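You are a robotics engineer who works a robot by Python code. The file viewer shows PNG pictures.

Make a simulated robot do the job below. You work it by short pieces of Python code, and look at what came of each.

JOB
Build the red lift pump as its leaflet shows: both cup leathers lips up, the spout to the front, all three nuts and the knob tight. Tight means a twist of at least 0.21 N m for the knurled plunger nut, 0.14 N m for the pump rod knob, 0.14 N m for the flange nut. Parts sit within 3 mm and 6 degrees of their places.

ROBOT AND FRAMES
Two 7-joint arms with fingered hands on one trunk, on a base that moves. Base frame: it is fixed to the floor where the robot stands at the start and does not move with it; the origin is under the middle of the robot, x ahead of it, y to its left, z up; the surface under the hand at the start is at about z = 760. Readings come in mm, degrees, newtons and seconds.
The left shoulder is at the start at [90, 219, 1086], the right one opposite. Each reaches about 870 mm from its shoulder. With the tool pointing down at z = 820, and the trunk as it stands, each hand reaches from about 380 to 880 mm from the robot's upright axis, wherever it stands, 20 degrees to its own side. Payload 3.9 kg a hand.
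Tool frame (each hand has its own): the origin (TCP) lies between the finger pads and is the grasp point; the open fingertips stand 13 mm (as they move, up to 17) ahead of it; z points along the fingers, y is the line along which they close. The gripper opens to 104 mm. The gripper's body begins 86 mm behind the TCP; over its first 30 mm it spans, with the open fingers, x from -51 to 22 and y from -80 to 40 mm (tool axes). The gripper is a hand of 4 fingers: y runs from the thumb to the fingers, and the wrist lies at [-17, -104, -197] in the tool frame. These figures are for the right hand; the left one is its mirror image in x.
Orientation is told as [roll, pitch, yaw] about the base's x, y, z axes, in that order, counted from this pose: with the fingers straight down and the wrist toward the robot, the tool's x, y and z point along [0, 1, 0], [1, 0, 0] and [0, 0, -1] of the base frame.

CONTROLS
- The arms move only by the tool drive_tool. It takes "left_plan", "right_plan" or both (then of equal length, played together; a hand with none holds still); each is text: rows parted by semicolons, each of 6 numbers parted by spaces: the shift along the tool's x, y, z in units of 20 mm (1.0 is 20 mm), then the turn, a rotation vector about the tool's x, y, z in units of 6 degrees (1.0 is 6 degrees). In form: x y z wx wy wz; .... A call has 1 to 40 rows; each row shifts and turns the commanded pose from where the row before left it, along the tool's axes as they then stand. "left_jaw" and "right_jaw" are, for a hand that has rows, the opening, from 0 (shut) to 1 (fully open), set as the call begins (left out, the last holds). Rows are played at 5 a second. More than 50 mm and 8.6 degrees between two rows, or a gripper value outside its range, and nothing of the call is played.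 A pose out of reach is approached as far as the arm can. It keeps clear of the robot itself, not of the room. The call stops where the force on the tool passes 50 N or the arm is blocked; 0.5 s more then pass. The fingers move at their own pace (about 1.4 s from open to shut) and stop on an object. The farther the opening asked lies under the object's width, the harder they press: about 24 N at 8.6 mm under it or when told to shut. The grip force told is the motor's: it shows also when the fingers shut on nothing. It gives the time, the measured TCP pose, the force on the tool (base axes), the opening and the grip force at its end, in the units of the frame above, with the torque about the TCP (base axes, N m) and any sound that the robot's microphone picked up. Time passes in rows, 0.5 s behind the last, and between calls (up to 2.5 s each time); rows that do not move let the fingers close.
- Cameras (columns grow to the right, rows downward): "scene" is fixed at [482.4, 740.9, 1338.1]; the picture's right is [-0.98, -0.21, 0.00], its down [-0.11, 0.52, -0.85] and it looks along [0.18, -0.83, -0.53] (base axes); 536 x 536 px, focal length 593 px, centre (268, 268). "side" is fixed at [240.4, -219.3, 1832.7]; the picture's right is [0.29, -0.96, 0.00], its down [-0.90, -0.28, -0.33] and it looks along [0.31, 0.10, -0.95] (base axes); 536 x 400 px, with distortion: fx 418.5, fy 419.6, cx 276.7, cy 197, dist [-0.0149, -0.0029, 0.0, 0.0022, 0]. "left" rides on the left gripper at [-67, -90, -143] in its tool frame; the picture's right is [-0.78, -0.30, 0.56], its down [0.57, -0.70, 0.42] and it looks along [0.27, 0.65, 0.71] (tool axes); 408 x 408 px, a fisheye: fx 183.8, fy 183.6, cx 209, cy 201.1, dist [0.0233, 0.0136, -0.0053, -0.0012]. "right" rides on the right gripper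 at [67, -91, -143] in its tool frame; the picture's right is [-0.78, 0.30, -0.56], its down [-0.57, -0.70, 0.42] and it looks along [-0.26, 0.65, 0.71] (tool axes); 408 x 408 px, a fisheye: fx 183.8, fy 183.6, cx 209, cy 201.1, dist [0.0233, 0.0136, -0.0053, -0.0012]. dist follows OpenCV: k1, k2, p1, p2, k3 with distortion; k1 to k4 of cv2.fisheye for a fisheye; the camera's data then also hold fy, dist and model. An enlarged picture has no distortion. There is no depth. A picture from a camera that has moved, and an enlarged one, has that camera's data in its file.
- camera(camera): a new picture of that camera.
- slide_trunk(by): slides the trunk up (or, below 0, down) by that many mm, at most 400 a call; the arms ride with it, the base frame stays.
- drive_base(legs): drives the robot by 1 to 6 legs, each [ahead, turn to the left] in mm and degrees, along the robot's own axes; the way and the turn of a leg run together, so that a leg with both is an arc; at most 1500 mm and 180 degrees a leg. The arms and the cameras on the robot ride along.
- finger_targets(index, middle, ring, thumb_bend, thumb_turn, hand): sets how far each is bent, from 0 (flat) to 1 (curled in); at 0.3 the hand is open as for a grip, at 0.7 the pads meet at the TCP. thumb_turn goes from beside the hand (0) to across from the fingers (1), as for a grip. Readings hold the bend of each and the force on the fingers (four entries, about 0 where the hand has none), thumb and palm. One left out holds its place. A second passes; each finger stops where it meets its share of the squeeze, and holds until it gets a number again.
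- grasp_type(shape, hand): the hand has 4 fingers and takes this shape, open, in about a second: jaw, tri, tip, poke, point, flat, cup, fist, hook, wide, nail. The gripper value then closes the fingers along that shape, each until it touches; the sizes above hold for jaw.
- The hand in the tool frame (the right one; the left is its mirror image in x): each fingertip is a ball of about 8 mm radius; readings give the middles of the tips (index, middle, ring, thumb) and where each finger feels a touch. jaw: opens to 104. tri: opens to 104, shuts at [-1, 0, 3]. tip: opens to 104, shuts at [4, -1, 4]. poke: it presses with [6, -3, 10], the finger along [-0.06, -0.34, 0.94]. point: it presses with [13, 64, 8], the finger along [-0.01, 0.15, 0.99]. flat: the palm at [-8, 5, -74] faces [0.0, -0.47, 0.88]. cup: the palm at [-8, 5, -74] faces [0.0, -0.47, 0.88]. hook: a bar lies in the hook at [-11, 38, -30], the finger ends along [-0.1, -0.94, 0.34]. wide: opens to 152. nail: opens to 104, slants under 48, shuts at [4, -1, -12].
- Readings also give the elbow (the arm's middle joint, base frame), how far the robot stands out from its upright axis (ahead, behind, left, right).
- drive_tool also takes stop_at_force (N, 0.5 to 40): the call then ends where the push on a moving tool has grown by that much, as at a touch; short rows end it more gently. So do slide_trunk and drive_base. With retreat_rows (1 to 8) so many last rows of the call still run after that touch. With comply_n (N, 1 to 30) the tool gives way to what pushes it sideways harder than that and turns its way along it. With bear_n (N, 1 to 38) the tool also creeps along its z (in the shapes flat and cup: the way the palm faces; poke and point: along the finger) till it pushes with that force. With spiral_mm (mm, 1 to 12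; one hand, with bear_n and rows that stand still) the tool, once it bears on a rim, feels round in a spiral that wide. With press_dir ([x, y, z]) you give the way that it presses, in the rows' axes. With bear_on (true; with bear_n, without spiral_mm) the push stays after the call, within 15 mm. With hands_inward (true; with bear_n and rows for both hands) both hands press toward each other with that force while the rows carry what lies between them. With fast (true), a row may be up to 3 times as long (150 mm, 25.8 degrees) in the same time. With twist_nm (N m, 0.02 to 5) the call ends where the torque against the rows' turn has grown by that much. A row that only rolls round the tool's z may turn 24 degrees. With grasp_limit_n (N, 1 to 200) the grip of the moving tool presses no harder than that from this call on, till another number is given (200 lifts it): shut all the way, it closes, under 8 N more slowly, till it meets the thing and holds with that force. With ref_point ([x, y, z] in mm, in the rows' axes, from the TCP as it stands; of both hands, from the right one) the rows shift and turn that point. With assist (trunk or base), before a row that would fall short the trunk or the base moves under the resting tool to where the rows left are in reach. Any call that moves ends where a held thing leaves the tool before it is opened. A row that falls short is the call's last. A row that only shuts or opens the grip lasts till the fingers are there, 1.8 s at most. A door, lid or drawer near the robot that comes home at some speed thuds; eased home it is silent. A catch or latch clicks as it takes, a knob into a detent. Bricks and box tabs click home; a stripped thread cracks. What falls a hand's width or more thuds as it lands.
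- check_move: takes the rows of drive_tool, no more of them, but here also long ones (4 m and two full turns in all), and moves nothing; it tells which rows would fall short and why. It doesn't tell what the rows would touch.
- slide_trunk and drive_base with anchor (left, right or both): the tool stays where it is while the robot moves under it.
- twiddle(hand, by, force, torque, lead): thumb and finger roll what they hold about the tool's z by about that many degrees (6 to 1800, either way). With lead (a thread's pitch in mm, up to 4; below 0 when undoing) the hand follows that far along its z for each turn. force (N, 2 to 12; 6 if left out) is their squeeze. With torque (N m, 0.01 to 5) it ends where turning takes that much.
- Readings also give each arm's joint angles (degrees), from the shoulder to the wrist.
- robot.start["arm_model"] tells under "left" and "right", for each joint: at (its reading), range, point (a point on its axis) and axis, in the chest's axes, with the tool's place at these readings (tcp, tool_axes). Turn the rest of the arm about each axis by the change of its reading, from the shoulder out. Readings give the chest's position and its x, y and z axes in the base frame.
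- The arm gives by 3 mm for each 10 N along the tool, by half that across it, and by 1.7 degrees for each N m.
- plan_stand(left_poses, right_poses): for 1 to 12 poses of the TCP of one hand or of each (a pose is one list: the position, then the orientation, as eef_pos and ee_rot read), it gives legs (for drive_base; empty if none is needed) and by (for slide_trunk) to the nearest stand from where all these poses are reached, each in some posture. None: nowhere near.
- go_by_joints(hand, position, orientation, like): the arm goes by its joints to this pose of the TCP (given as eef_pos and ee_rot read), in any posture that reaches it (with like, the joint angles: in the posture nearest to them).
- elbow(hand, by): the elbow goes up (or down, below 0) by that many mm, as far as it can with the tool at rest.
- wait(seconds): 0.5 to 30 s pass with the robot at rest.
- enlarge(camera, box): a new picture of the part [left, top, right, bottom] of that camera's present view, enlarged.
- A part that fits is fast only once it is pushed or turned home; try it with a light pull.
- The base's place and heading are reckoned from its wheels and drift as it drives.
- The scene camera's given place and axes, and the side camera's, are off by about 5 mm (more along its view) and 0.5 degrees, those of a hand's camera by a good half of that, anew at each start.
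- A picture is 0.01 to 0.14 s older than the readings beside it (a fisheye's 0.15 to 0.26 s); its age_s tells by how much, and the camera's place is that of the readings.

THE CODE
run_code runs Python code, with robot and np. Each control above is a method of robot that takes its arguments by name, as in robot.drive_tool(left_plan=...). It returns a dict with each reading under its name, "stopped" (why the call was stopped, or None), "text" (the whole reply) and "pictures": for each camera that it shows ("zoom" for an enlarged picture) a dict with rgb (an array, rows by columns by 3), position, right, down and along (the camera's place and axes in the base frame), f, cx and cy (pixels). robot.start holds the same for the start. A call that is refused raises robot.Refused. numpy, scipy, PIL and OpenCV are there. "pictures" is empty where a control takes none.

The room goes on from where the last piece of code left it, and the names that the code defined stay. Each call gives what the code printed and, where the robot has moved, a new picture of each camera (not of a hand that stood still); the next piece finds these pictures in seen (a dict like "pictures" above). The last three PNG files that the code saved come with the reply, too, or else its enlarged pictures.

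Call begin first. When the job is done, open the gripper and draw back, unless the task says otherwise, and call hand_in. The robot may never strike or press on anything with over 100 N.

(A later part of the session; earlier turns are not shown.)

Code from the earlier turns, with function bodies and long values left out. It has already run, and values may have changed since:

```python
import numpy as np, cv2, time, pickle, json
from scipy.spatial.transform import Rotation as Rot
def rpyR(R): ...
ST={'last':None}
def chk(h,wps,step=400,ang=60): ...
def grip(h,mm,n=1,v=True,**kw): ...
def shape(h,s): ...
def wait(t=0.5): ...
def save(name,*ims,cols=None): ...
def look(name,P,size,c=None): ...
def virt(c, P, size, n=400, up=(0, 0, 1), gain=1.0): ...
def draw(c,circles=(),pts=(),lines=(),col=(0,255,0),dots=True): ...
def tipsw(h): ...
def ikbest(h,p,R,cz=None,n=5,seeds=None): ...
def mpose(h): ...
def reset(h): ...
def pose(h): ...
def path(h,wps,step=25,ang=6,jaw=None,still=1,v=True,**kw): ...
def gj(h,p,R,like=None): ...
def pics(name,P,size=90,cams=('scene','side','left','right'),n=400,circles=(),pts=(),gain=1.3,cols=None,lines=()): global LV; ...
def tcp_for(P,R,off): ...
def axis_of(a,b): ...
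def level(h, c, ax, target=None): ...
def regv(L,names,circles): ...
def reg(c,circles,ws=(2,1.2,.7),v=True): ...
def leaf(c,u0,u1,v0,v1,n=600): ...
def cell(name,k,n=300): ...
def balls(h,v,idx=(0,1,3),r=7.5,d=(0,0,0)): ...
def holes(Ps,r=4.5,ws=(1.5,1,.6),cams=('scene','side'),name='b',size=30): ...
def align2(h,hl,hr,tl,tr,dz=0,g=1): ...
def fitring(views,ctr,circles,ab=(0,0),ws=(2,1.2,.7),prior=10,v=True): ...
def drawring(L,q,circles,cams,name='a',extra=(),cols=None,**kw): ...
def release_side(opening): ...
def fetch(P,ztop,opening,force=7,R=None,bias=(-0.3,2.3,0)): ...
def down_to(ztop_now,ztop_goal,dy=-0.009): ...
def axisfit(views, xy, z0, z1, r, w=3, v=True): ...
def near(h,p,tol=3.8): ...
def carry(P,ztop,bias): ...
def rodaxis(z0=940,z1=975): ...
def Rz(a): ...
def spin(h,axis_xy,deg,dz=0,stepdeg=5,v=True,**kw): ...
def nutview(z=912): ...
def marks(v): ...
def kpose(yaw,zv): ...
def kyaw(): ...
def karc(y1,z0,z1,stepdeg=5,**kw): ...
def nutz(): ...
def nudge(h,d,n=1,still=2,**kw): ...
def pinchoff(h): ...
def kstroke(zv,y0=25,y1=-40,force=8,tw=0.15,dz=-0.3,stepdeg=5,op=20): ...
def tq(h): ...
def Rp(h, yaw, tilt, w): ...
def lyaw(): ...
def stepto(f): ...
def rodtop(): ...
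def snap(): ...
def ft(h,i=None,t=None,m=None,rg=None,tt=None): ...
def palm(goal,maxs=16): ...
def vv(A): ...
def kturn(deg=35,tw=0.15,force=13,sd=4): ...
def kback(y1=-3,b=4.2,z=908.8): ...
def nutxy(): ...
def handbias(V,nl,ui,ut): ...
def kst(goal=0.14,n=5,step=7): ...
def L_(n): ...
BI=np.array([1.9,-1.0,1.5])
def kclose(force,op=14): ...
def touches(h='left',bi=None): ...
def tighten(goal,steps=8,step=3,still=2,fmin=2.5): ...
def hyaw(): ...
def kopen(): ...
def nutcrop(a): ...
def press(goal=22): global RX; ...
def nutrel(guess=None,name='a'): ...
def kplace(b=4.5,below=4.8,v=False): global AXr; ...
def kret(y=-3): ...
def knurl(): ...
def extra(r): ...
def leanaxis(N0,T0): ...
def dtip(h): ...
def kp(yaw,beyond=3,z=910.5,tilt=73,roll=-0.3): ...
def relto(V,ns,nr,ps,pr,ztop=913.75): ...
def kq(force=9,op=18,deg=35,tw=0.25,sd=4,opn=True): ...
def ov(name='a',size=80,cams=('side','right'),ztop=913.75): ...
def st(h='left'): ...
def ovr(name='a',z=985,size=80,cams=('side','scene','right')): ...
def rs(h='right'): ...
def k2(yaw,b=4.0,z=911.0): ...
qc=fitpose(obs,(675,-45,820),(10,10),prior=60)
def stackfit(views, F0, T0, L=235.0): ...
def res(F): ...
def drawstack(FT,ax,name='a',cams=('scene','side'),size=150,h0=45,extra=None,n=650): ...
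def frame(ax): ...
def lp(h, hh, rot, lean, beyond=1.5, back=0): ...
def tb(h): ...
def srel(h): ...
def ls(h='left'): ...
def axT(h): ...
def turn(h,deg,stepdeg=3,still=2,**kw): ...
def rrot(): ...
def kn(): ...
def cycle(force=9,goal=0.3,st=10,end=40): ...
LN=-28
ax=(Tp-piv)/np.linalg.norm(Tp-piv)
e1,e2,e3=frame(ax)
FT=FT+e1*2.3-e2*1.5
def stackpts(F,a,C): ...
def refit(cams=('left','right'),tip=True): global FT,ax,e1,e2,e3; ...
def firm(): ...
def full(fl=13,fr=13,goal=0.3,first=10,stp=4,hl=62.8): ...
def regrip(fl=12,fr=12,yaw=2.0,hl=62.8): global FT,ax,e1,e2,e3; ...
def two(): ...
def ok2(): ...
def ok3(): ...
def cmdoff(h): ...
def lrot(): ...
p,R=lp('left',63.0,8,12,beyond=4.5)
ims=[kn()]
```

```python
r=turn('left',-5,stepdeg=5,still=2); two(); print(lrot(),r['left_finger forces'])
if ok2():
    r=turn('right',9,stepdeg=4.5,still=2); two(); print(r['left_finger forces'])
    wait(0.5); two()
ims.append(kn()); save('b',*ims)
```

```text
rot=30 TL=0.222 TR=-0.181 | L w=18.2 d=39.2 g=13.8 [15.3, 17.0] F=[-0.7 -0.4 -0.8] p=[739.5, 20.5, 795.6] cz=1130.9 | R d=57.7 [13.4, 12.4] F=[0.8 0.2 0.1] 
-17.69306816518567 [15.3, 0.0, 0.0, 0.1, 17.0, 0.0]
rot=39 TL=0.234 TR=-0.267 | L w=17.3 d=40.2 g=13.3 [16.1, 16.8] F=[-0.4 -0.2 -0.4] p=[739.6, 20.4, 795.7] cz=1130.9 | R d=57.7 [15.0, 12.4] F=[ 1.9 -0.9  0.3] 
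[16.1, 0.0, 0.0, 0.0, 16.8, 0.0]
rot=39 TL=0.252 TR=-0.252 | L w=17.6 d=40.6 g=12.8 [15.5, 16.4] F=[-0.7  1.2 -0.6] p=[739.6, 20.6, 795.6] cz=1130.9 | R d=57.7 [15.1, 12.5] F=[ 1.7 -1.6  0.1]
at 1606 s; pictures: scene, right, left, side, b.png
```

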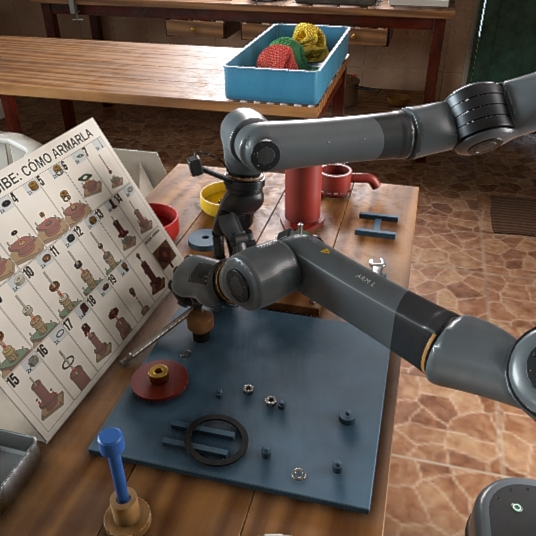

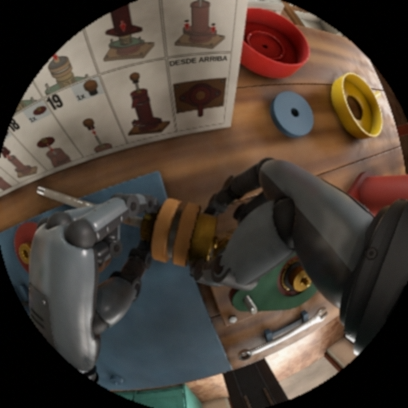

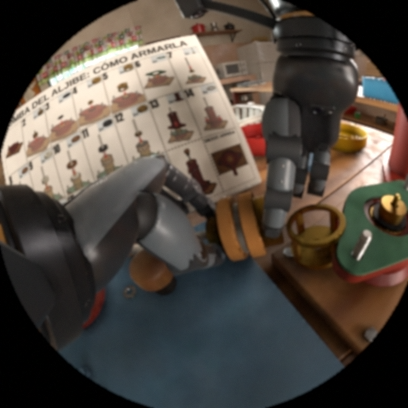

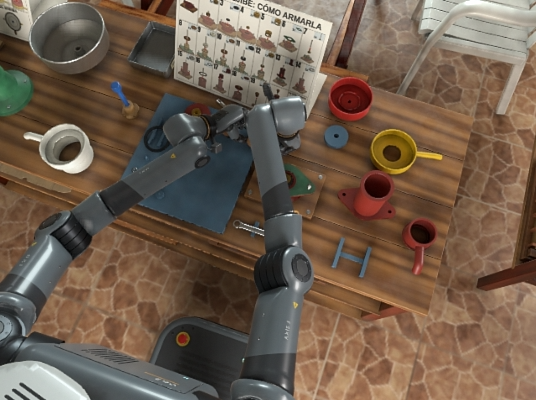

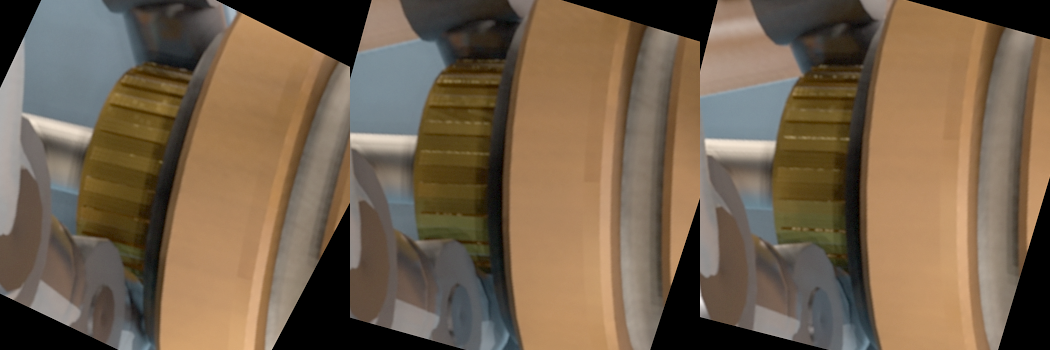

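```python
def cyc2():
    turn('left',4,stepdeg=4,still=1)
    grip('right',59,n=3,v=False); turn('right',28-rrot(),stepdeg=6,still=1); grip('right',31,n=4,v=False,grasp_limit_n=14)
    grip('left',40,n=3,v=False); nudge('left',(0,0,0.3),still=1); reset('left')
    refit()
    p,R=lp('left',63.0,8,12,beyond=5); 
    turn('left',8-lrot(),stepdeg=6,still=1); path('left',[(p+e2*0.5,R)],step=5,ang=3,still=2,v=False)
    print(srel('left'),srel('right'),cmdoff('left'),cmdoff('right'))
    grip('left',13,n=5,v=False,grasp_limit_n=15); two()
    if not ok2() and not firm(): two(); return False
    turn('left',-24,stepdeg=6,still=2); two()
    if not ok2(): return False
    turn('right',11,stepdeg=5.5,still=2); two()
    wait(0.5); two()
    return ok2()
print(cyc2())
save('b',kn())
```

```text
refit [ 0.5 -1.   2.4] [705.5 -36.2 810.5] [ 0.52  0.84 -0.17]
[[64.1, 27.4, -9.6], [60.5, -28.6, -1.5]] [[7.4, 26.1, -15.0], [6.5, -25.5, 12.5]] [-0.1  0.7  0.9] [-0.8  0.   0.4]
rot=28 TL=-0.069 TR=0.062 | L w=19.2 d=39.4 g=15.0 [16.1, 14.8] F=[0.4 0.4 0.4] p=[738.0, 20.5, 794.2] cz=1130.9 | R d=60.0 [12.9, 13.2] F=[-0.2 -0.8 -0.2] 
rot=28 TL=0.218 TR=-0.221 | L w=18.9 d=38.3 g=15.2 [17.1, 15.5] F=[-0.7 -0.7 -0. ] p=[738.5, 20.0, 794.6] cz=1130.8 | R d=58.4 [13.3, 12.8] F=[ 0.7  0.8 -0. ] 
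rot=39 TL=0.334 TR=-0.300 | L w=18.8 d=38.3 g=15.5 [18.6, 16.1] F=[-0.6 -0.  -0.6] p=[737.9, 20.1, 797.3] cz=1130.8 | R d=59.4 [14.1, 13.2] F=[ 0.5  0.  -0.2] 
rot=39 TL=0.321 TR=-0.314 | L w=18.8 d=38.3 g=15.4 [18.5, 16.2] F=[-1.7 -1.1 -0.3] p=[737.8, 20.3, 797.0] cz=1130.8 | R d=59.4 [14.3, 13.0] F=[ 1.   0.7 -0.2] 
True
at 1622 s; pictures: scene, left, side, b.png
```

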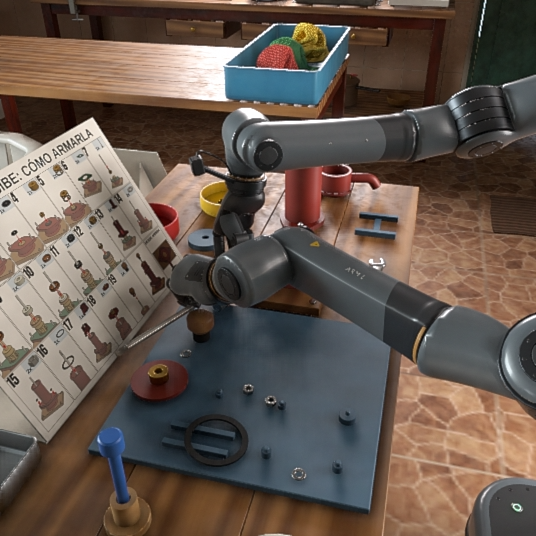

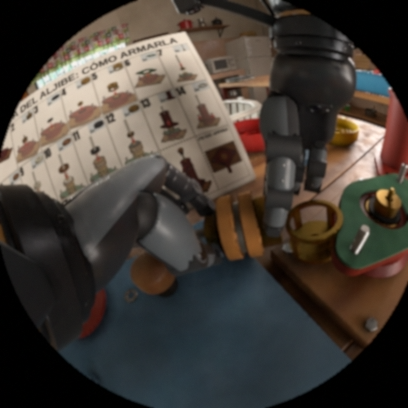

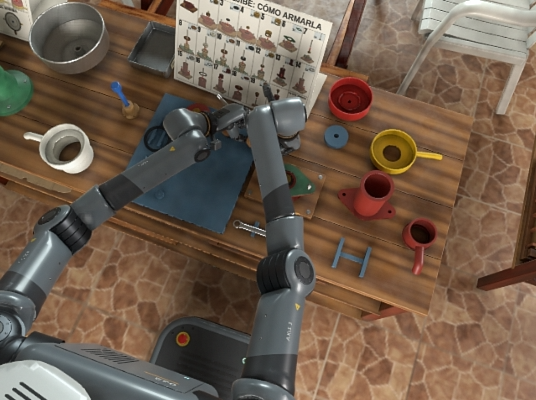

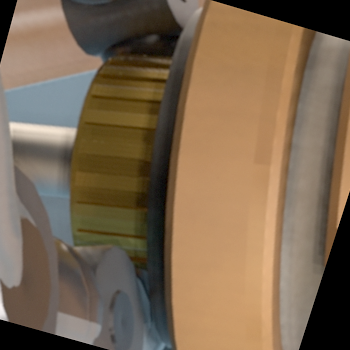

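```python
turn('left',6,stepdeg=3,still=2); two()
grip('left',42,n=3,v=False); grip('right',62,n=3,v=False)
nudge('left',(0,0,0.3),still=1); nudge('right',(0,0,0.3),still=1); reset('left'); reset('right')
print(cmdoff('left'),cmdoff('right'))
r=path('right',[lp('right',6,30,LN,back=8),lp('right',5,22,LN,back=45),lp('right',0,15,LN,back=110)],step=10,ang=4,still=0,stop_at_force=4)
r=path('left',[lp('left',64,-6,12,back=10),lp('left',66,-6,14,back=60),lp('left',70,-10,16,back=100)],step=10,ang=4,still=0,stop_at_force=4)
p,R=pose('right'); path('right',[(np.array([600,-230,980.]),R)],step=25,still=0,v=False)
p,R=pose('left'); path('left',[(np.array([600,230,930.]),R)],step=25,still=1,v=False)
refit(cams=('scene','side'))
drawstack(FT,ax,size=170,h0=10)
```

```text
rot=39 TL=0.093 TR=-0.090 | L w=17.0 d=35.3 g=13.7 [14.2, 13.6] F=[-0.3 -1.4 -0.3] p=[739.5, 20.0, 795.2] cz=1130.8 | R d=59.1 [13.4, 13.3] F=[0.4 1.8 0.1] 
[-0.  -0.4  0.4] [ 0.5 -0.3 -0.6]
r t=1633.9 p=[703.2, -82.7, 911.1] rpy=[15.2, 16.7, -44.2] F=[0.1, -0.5, -0.1] T=[-0.02, 0.02, -0.04] w=66.6 g=0.1 ff=[0.0, 0.0, 0.1, 0.0, 0.1, 0.1] j6:19
l t=1638.7 p=[749.0, 73.8, 886.9] rpy=[-27.6, -5.1, -16.2] F=[0.2, 0.6, -0.2] T=[-0.03, -0.03, -0.02] w=42.1 g=0.1 ff=[0.0, 0.0, 0.1, 0.0, 0.0, 0.1] j2:56
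refit [-2.3 -2.6 -4.1] [704.5 -38.2 810.9] [ 0.46  0.87 -0.17]
at 1643 s; pictures: scene, right, left, side, a.png
```

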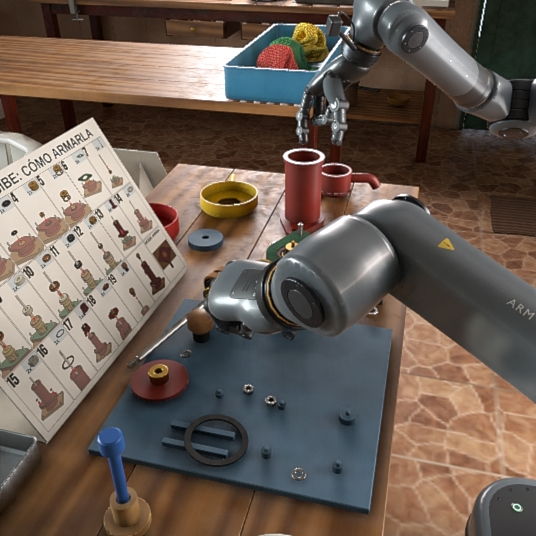

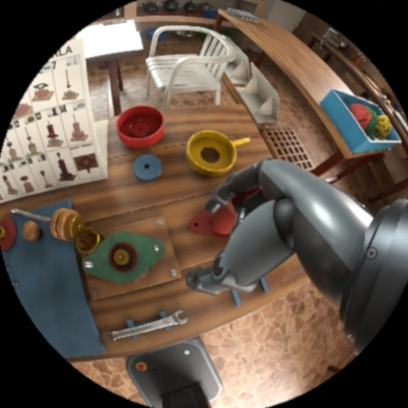

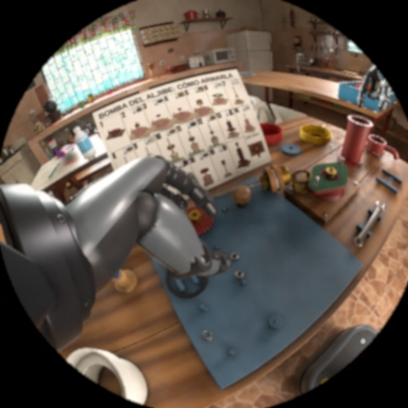

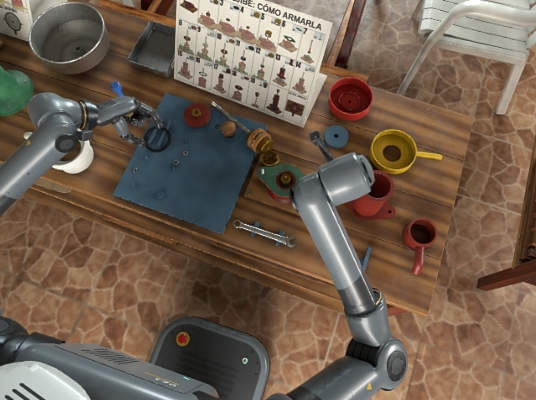

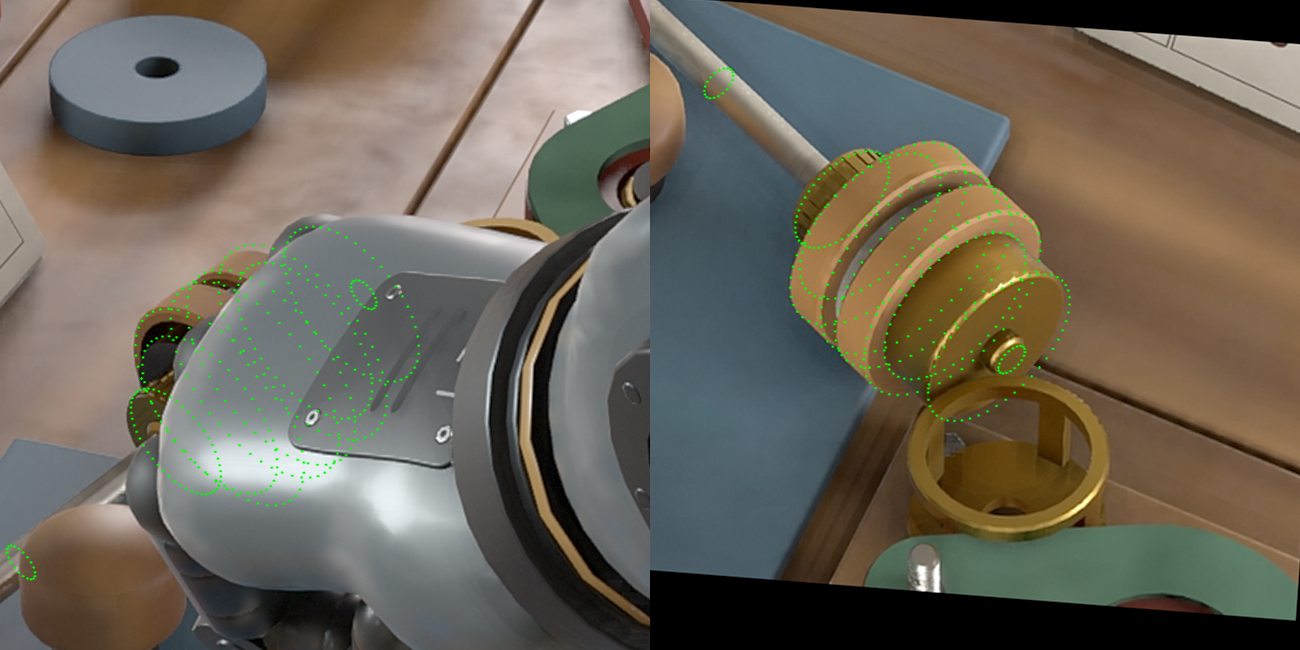

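```python
p,R=pose('left'); path('left',[(np.array([480,260,880.]),R)],step=25,still=1,v=False)
refit(cams=('scene','side'))
V=pics('a',qc[:3]-[0,0,10],size=100,cams=('scene','side'),n=600)
qc=fitring([V['scene'],V['side']],qc[:3],[(25.6,0),(21.2,0)],ab=qc[3:],ws=(2,1.2,.7),prior=30)
drawring(V,qc,[(25.6,0),(21.2,0),(25.6,-33),(6,-30)],('scene','side'),name='a')
print(axis_of(*qc[3:]))
```

```text
refit [ 0.9 -0.1  0.2] [704.7 -37.2 810.7] [ 0.46  0.87 -0.17]
ring [675.46 -52.27 817.2   13.42   4.58] n 219 med 0.19
[0.23 0.08 0.97]
at 1645 s; pictures: scene, left, side, a.png
```

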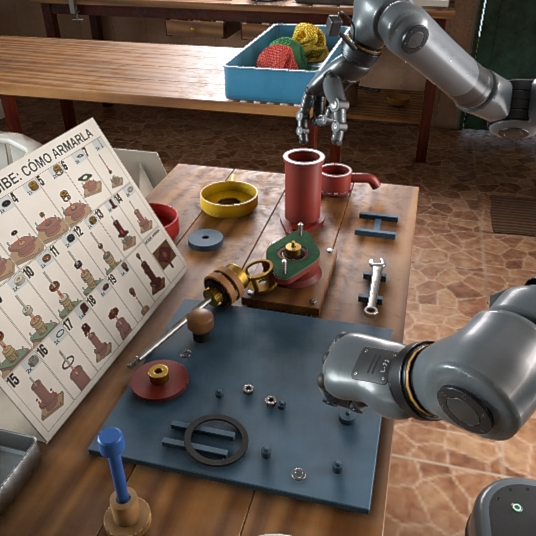

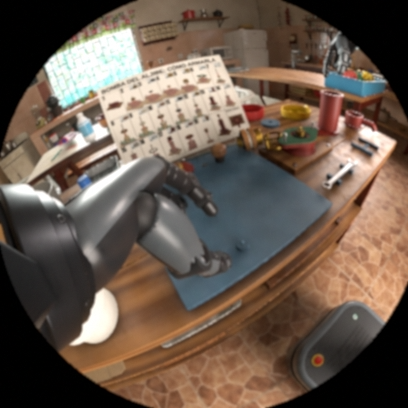

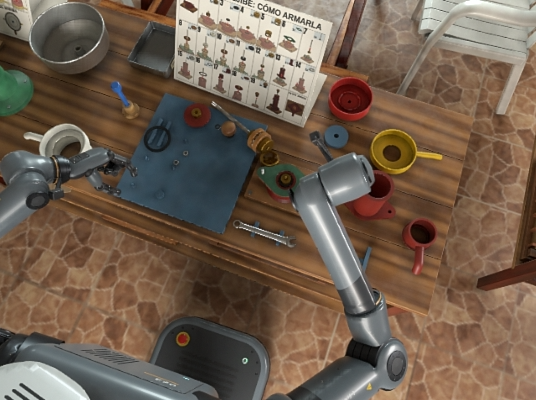

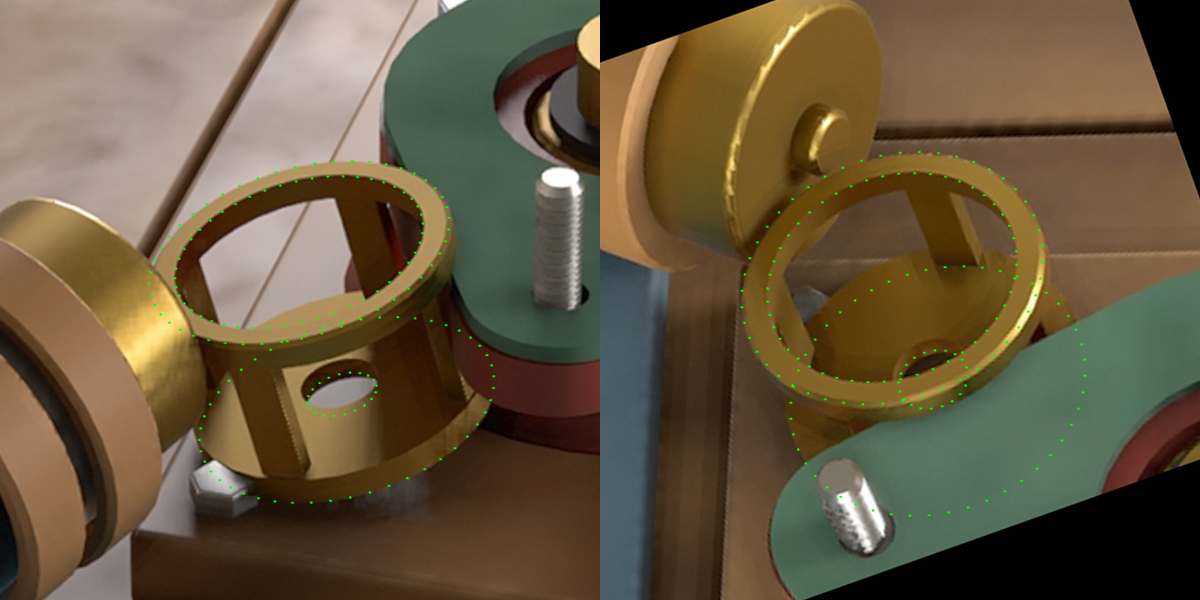

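```python
ca=axis_of(*qc[3:]); yv=np.array([np.cos(np.radians(-60)),np.sin(np.radians(-60)),0]); yv-=ca*(yv@ca); yv/=np.linalg.norm(yv)
Rg=np.array([np.cross(yv,-ca),yv,-ca]).T; print(rpyR(Rg))
pg=tcp_for(qc[:3]-BI,Rg,(1,0.6,1.3))
print([(round(m),np.round(q).tolist()) for m,q,el in ikbest('left',pg,Rg)][:3])
shape('left','jaw'); grip('left',62,n=2,v=False,grasp_limit_n=5)
p,R=pose('left'); path('left',[(np.array([560,130,930.]),R)],step=25,still=0,v=False)
gj('left',pg+ca*90,Rg,like=ikbest('left',pg,Rg)[0][1].tolist())
r=path('left',[(pg+ca*25,Rg),(pg,Rg)],step=8,still=2,stop_at_force=2.5); print(r['left_finger forces'])
def ovh(h,P,size=100,cams=('scene','side'),circles=(),idx=(0,1,2,3),name='a',n=520):
    ims=[]
    for c in cams:
        v=virt(look(c,P,size*1.3),P,size,n,gain=1.4); ims.append(draw(v,balls(h,v,idx,r=7.3,d=BI)+list(circles)))
    save(name,*ims)
ovh('left',qc[:3],120,('scene','side','left'),[(qc[:3],25.6,ca)])
```

```text
[-13.87   2.7  -60.67]
[(37, [67.0, 14.0, -47.0, 47.0, 82.0, -65.0, -24.0]), (36, [67.0, 13.0, -45.0, 47.0, 80.0, -66.0, -24.0]), (33, [65.0, 10.0, -37.0, 46.0, 73.0, -69.0, -25.0])]
l t=1651.8 p=[693.1, -44.0, 903.6] rpy=[-13.9, 2.6, -60.6] F=[0.0, 0.1, -0.4] T=[-0.03, 0.03, -0.02] w=61.6 g=0.0 ff=[0.0, 0.1, 0.1, 0.1, 0.0, 0.0] j2:37
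   q [74.9, 14.4, -41.1, 43.8, 82.0, -73.1, -22.6] elbow [375.0, 199.3, 1084.6]
l t=1656.0 p=[673.2, -50.6, 818.2] rpy=[-13.9, 2.6, -60.5] F=[0.4, 0.6, -0.7] T=[0.02, 0.01, 0.03] w=61.6 g=0.1 ff=[0.1, 0.0, 0.0, 0.0, 0.1, 0.1] j2:36
[0.1, 0.0, 0.0, 0.0, 0.1, 0.1]
at 1656 s; pictures: scene, left, side, a.png
```

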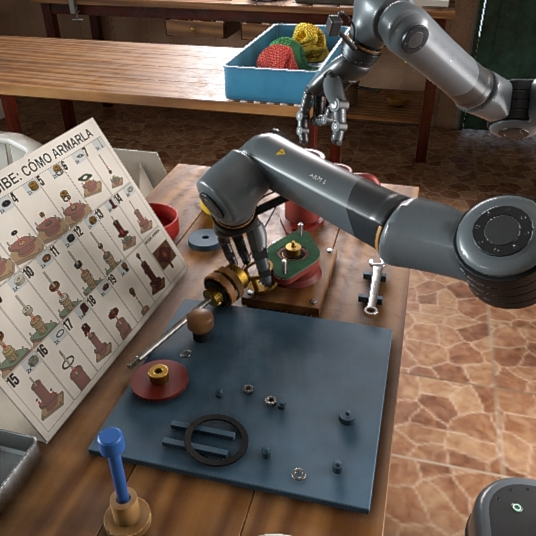

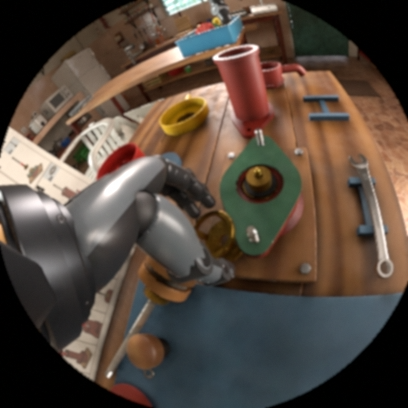

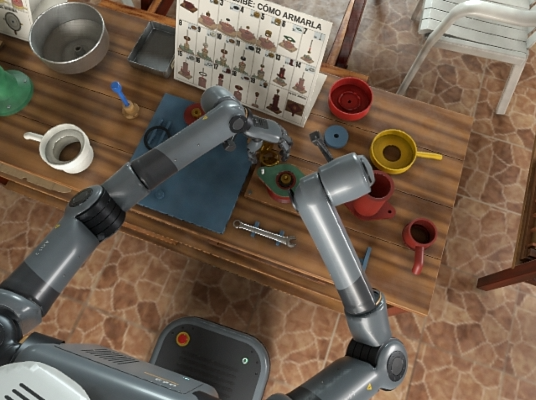

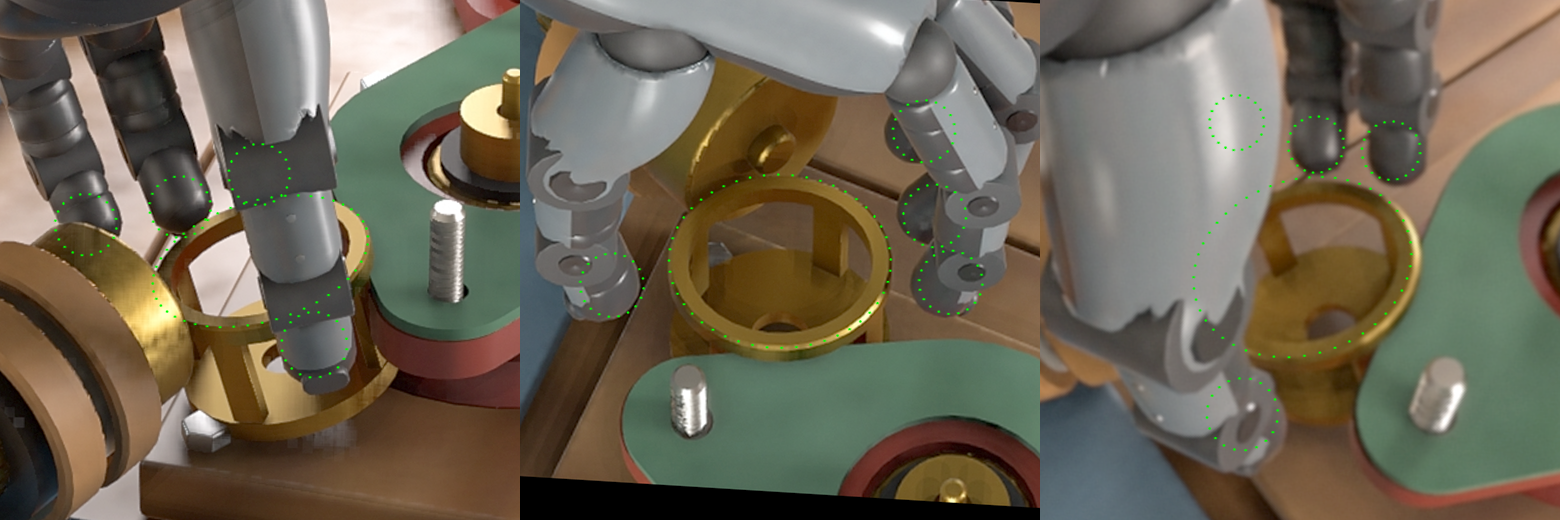

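```python
r=grip('left',43,n=5,v=False,grasp_limit_n=6); rs('left')
wait(0.5); rs('left')
p,R=pose('left'); s=np.array([np.cos(np.radians(-60)),np.sin(np.radians(-60)),0])
r=path('left',[(p+ca*3+s*3,R),(p+ca*8+s*18,R),(p+ca*45+s*22,R),(p+ca*60+s*22+[0,0,30],R)],step=5,still=2,stop_at_force=3.5); rs('left')
p2,R2=pose('left'); cc=qc[:3]+(p2-p)
ovh('left',cc,120,('scene','side','left'),[(cc,25.6,ca),(cc-ca*33,25.6,ca)])
```

```text
l t=1658.3 w=42.3 g=0.5 ff=[0.0, 0.0, 0.0, 0.0, 0.0, 0.0] F=[1.15, -0.3, 1.69] T=[0.16, -0.26, 0.25] tips=[[-8.8, 29.7, 3.6], [10.5, 28.7, 4.4], [-0.1, -28.5, 3.0]]
l t=1658.9 w=42.3 g=0.4 ff=[0.1, 0.0, 0.1, 0.0, 0.1, 0.0] F=[0.97, 0.0, 2.0] T=[0.0, 0.03, 0.02] tips=[[-9.2, 28.4, 4.9], [11.0, 28.6, 4.5], [0.5, -29.9, 2.9]]
  >> stopped in row 4 (left hand): the held thing left the tool; the commanded pose is now the measured one
l t=1660.1 p=[678.1, -57.3, 822.7] rpy=[-13.9, 2.6, -60.5] F=[0.1, -0.2, -0.2] T=[-0.05, 0.01, -0.01] w=43.4 g=0.1 ff=[0.0, 0.1, 0.1, 0.0, 0.2, 0.0] j2:34 STOP=stopped in row 4 (left hand): the held thing left the tool; the commanded pose is now the measured one
l t=1660.1 w=43.4 g=0.1 ff=[0.0, 0.1, 0.1, 0.0, 0.2, 0.0] F=[0.97, 0.0, 2.0] T=[-0.05, 0.01, -0.01] tips=[[-9.2, 28.4, 4.9], [11.0, 28.6, 4.5], [0.5, -31.4, 2.4]]
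at 1660 s; pictures: scene, left, side, a.png
```

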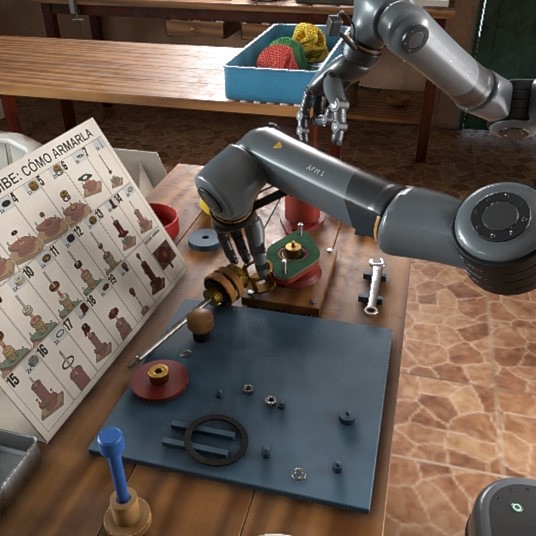

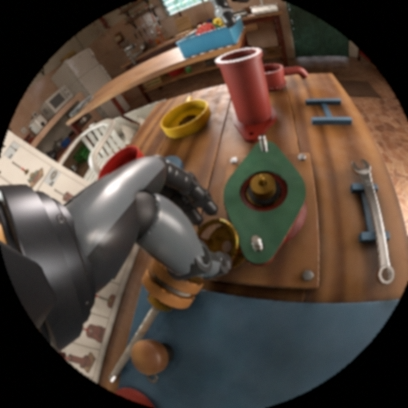

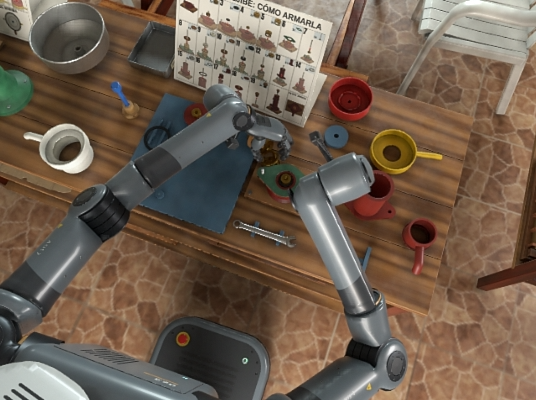

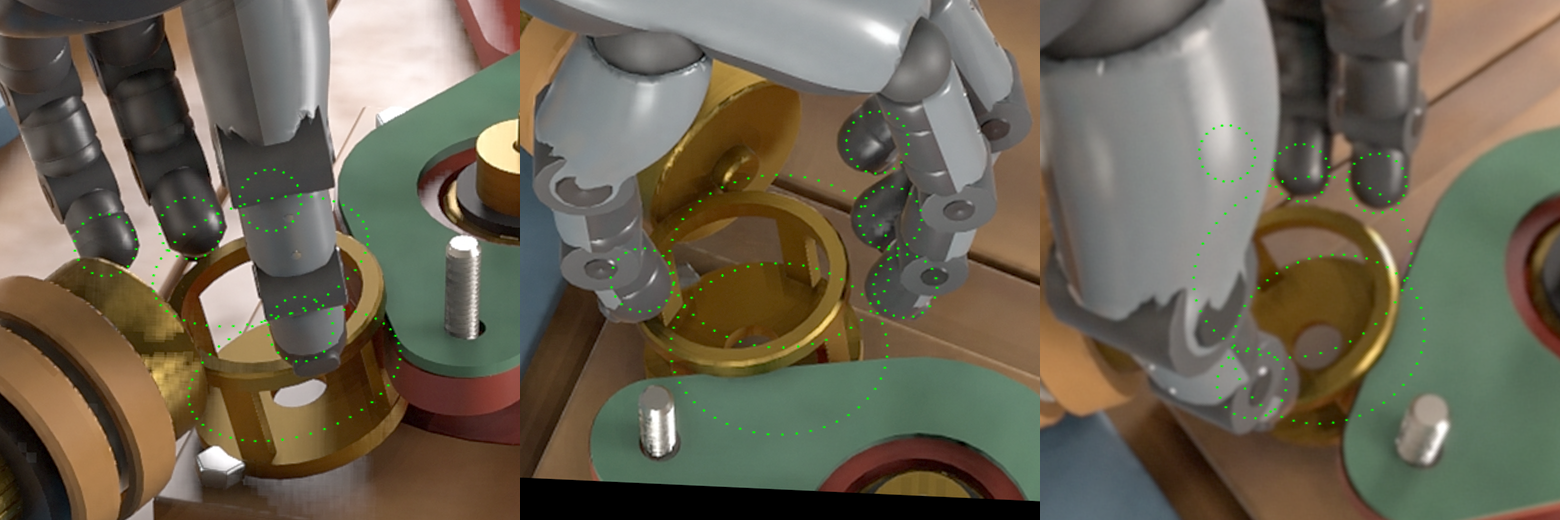

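```python
V=pics('b',qc[:3],size=100,cams=('scene','side','left'),n=500)
q2=fitring([V['scene'],V['side']],qc[:3],[(25.6,0),(21.2,0)],ab=qc[3:],ws=(3,2,1.2,.7),prior=30)
c2=axis_of(*q2[3:])
for t in tipsw('left')+BI:
    d=t-q2[:3]; print('h',round(d@c2,1),'r',round(np.linalg.norm(d-c2*(d@c2)),1))
drawring(V,q2,[(25.6,0),(21.2,0),(25.6,-33)],('scene','side','left'),name='b')
print(cmdoff('left'))
v=virt(look('scene',tipsw('left')[3]+BI,60),tipsw('left')[3]+BI,45,600,gain=1.5); w=virt(look('side',tipsw('left')[3]+BI,60),tipsw('left')[3]+BI,45,600,gain=1.5)
save('a',v['rgb'],w['rgb'])
```

```text
ring [675.28 -51.57 817.84   7.48   4.74] n 147 med 0.24
h 0.8 r 37.7
h -0.6 r 37.9
h 1.1 r 48.3
h 5.6 r 23.3
[-0.4  0.1 -0.5]
at 1660 s; pictures: scene, side, b.png, a.png
```

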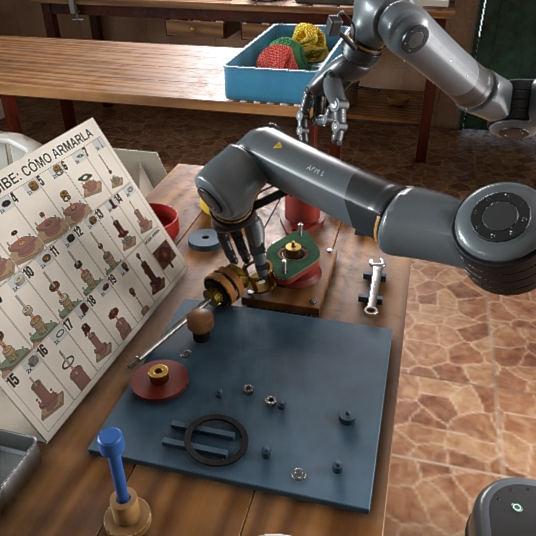

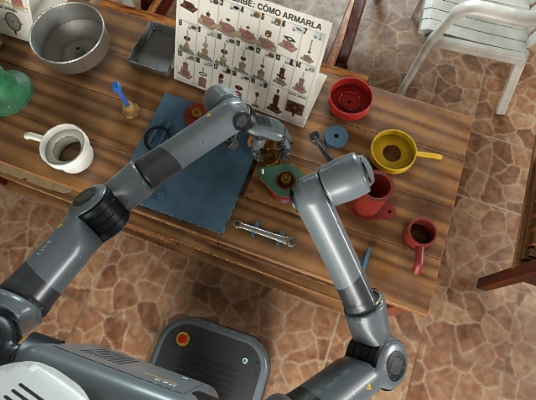

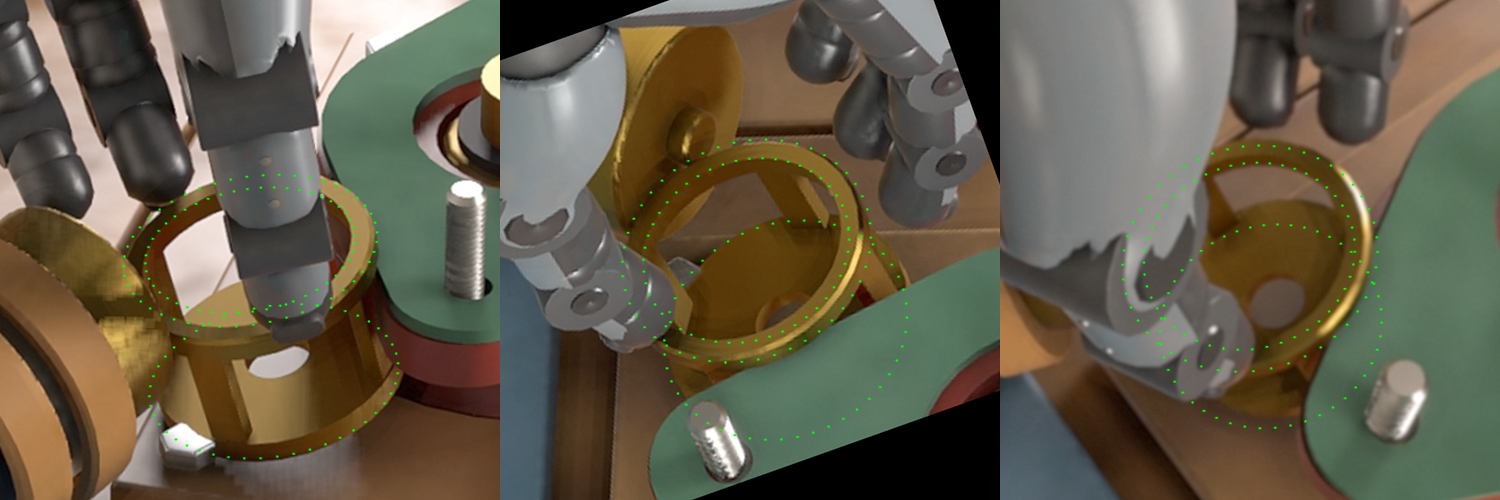

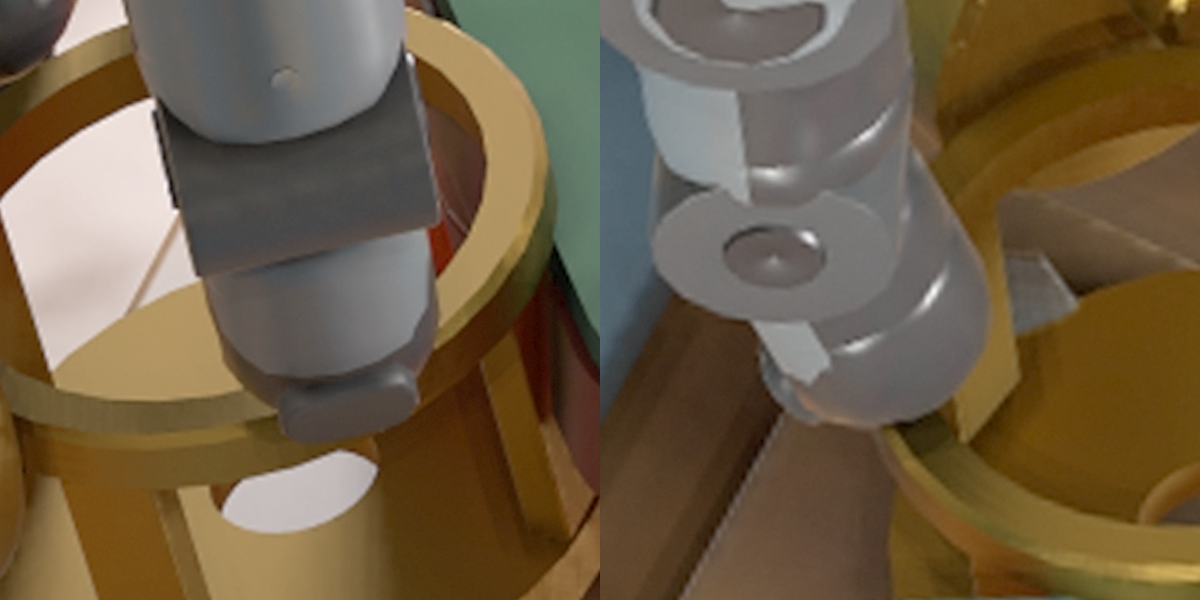

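```python
p,R=pose('left'); path('left',[(p+ca*8,R)],step=5,still=0,v=False); grip('left',62,n=2,v=False)
path('left',[(p+ca*45,R)],step=10,still=2,v=False)
V=pics('b',qc[:3],size=100,cams=('scene','side','left'),n=500)
q2=fitring([V['scene'],V['side']],q2[:3],[(25.6,0),(21.2,0)],ab=(11,7),ws=(3,2,1.2,.7),prior=30)
q2=fitring([V['scene'],V['side']],q2[:3],[(25.6,0),(21.2,0)],ab=q2[3:],ws=(1.2,.7),prior=30)
drawring(V,q2,[(25.6,0),(21.2,0),(25.6,-33)],('scene','side','left'),name='b')
```

```text
ring [676.05 -52.03 817.15  12.73   4.61] n 217 med 0.18
ring [676.05 -52.04 817.14  12.75   4.61] n 217 med 0.18
at 1663 s; pictures: scene, left, side, b.png
```

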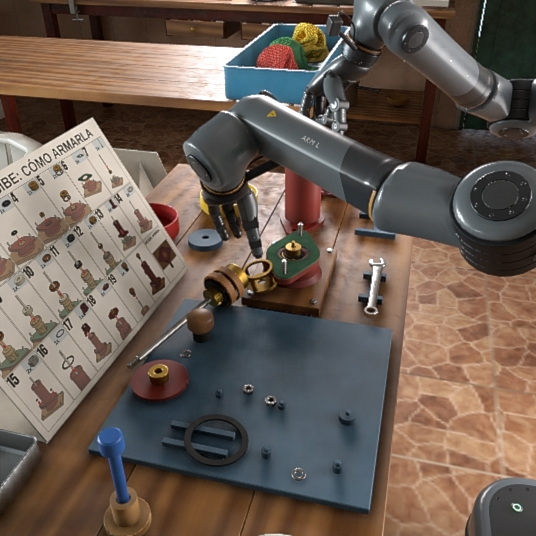

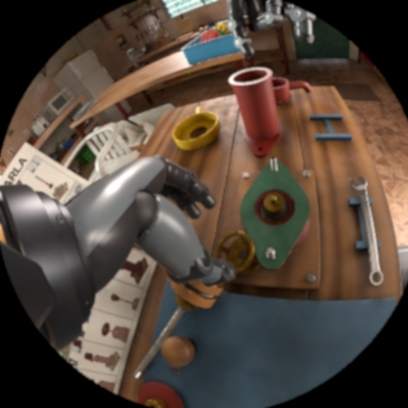

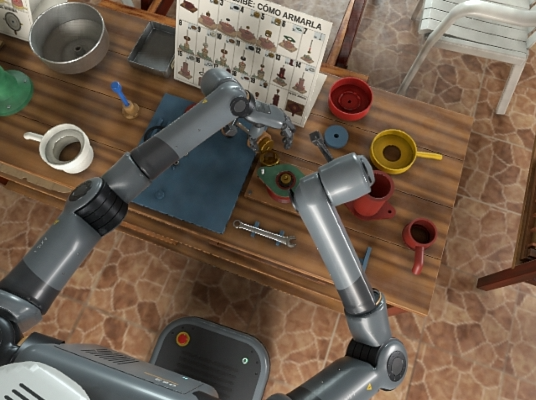

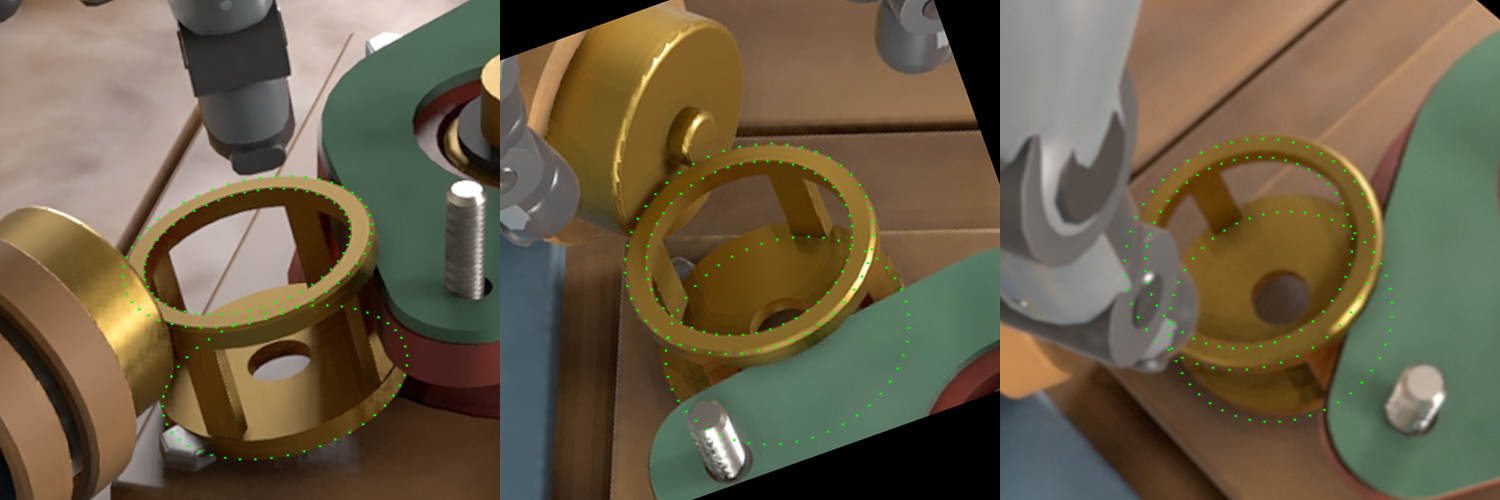

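```python
qc=q2; ca=axis_of(*qc[3:]); yv=np.array([np.cos(np.radians(-59)),np.sin(np.radians(-59)),0]); yv-=ca*(yv@ca); yv/=np.linalg.norm(yv)
Rg=np.array([np.cross(yv,-ca),yv,-ca]).T
pg=tcp_for(qc[:3]-BI,Rg,(1,0.6,-3.0))
r=path('left',[(pg+ca*25,Rg),(pg,Rg)],step=8,still=2,stop_at_force=2.5); print(r['left_finger forces'])
def crel(q,h='left'):
    c2=axis_of(*q[3:]); return [(round(float((t-q[:3])@c2),1),round(float(np.linalg.norm(np.cross(t-q[:3],c2))),1)) for t in tipsw(h)+BI]
print(crel(qc))
r=grip('left',50,n=3,v=False,grasp_limit_n=5); rs('left'); print(crel(qc))
r=grip('left',42,n=4,v=False,grasp_limit_n=5); rs('left'); print(crel(qc))
wait(0.5); rs('left')
ovh('left',qc[:3],120,('scene','side','left'),[(qc[:3],25.6,ca)])
```

```text
l t=1666.2 p=[671.0, -52.1, 811.9] rpy=[-13.5, 2.5, -59.6] F=[0.1, -0.1, 0.8] T=[0.0, 0.02, -0.01] w=61.3 g=0.0 ff=[0.1, 0.0, 0.1, 0.0, 0.0, 0.1] j2:36
[0.1, 0.0, 0.1, 0.0, 0.0, 0.1]
[(-7.7, 38.8), (-7.3, 38.2), (-4.6, 48.3), (-7.3, 41.4)]
l t=1667.5 w=50.3 g=0.1 ff=[0.1, 0.3, 0.0, 0.0, 0.0, 0.0] F=[0.16, -0.05, -0.04] T=[0.01, -0.02, 0.02] tips=[[-9.9, 32.3, 3.4], [11.4, 33.1, 4.4], [-0.1, -32.9, 2.5]]
[(-6.9, 33.7), (-7.9, 34.0), (-5.0, 44.5), (-6.0, 33.5)]
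l t=1668.7 w=45.3 g=4.8 ff=[2.6, 2.1, 0.1, 0.0, 4.4, 0.0] F=[0.1, -0.1, 0.1] T=[0.03, 0.02, -0.06] tips=[[-9.8, 30.4, 4.2], [11.2, 30.6, 3.8], [0.1, -30.5, 3.0]]
[(-7.7, 31.9), (-7.3, 31.6), (-3.6, 38.9), (-6.5, 31.1)]
l t=1669.2 w=45.3 g=4.6 ff=[2.5, 2.1, 0.0, 0.0, 4.4, 0.0] F=[0.59, 0.18, -0.73] T=[0.01, 0.01, 0.0] tips=[[-9.8, 30.4, 4.2], [11.2, 30.6, 3.8], [0.1, -30.5, 3.0]]
at 1669 s; pictures: scene, left, side, a.png
```

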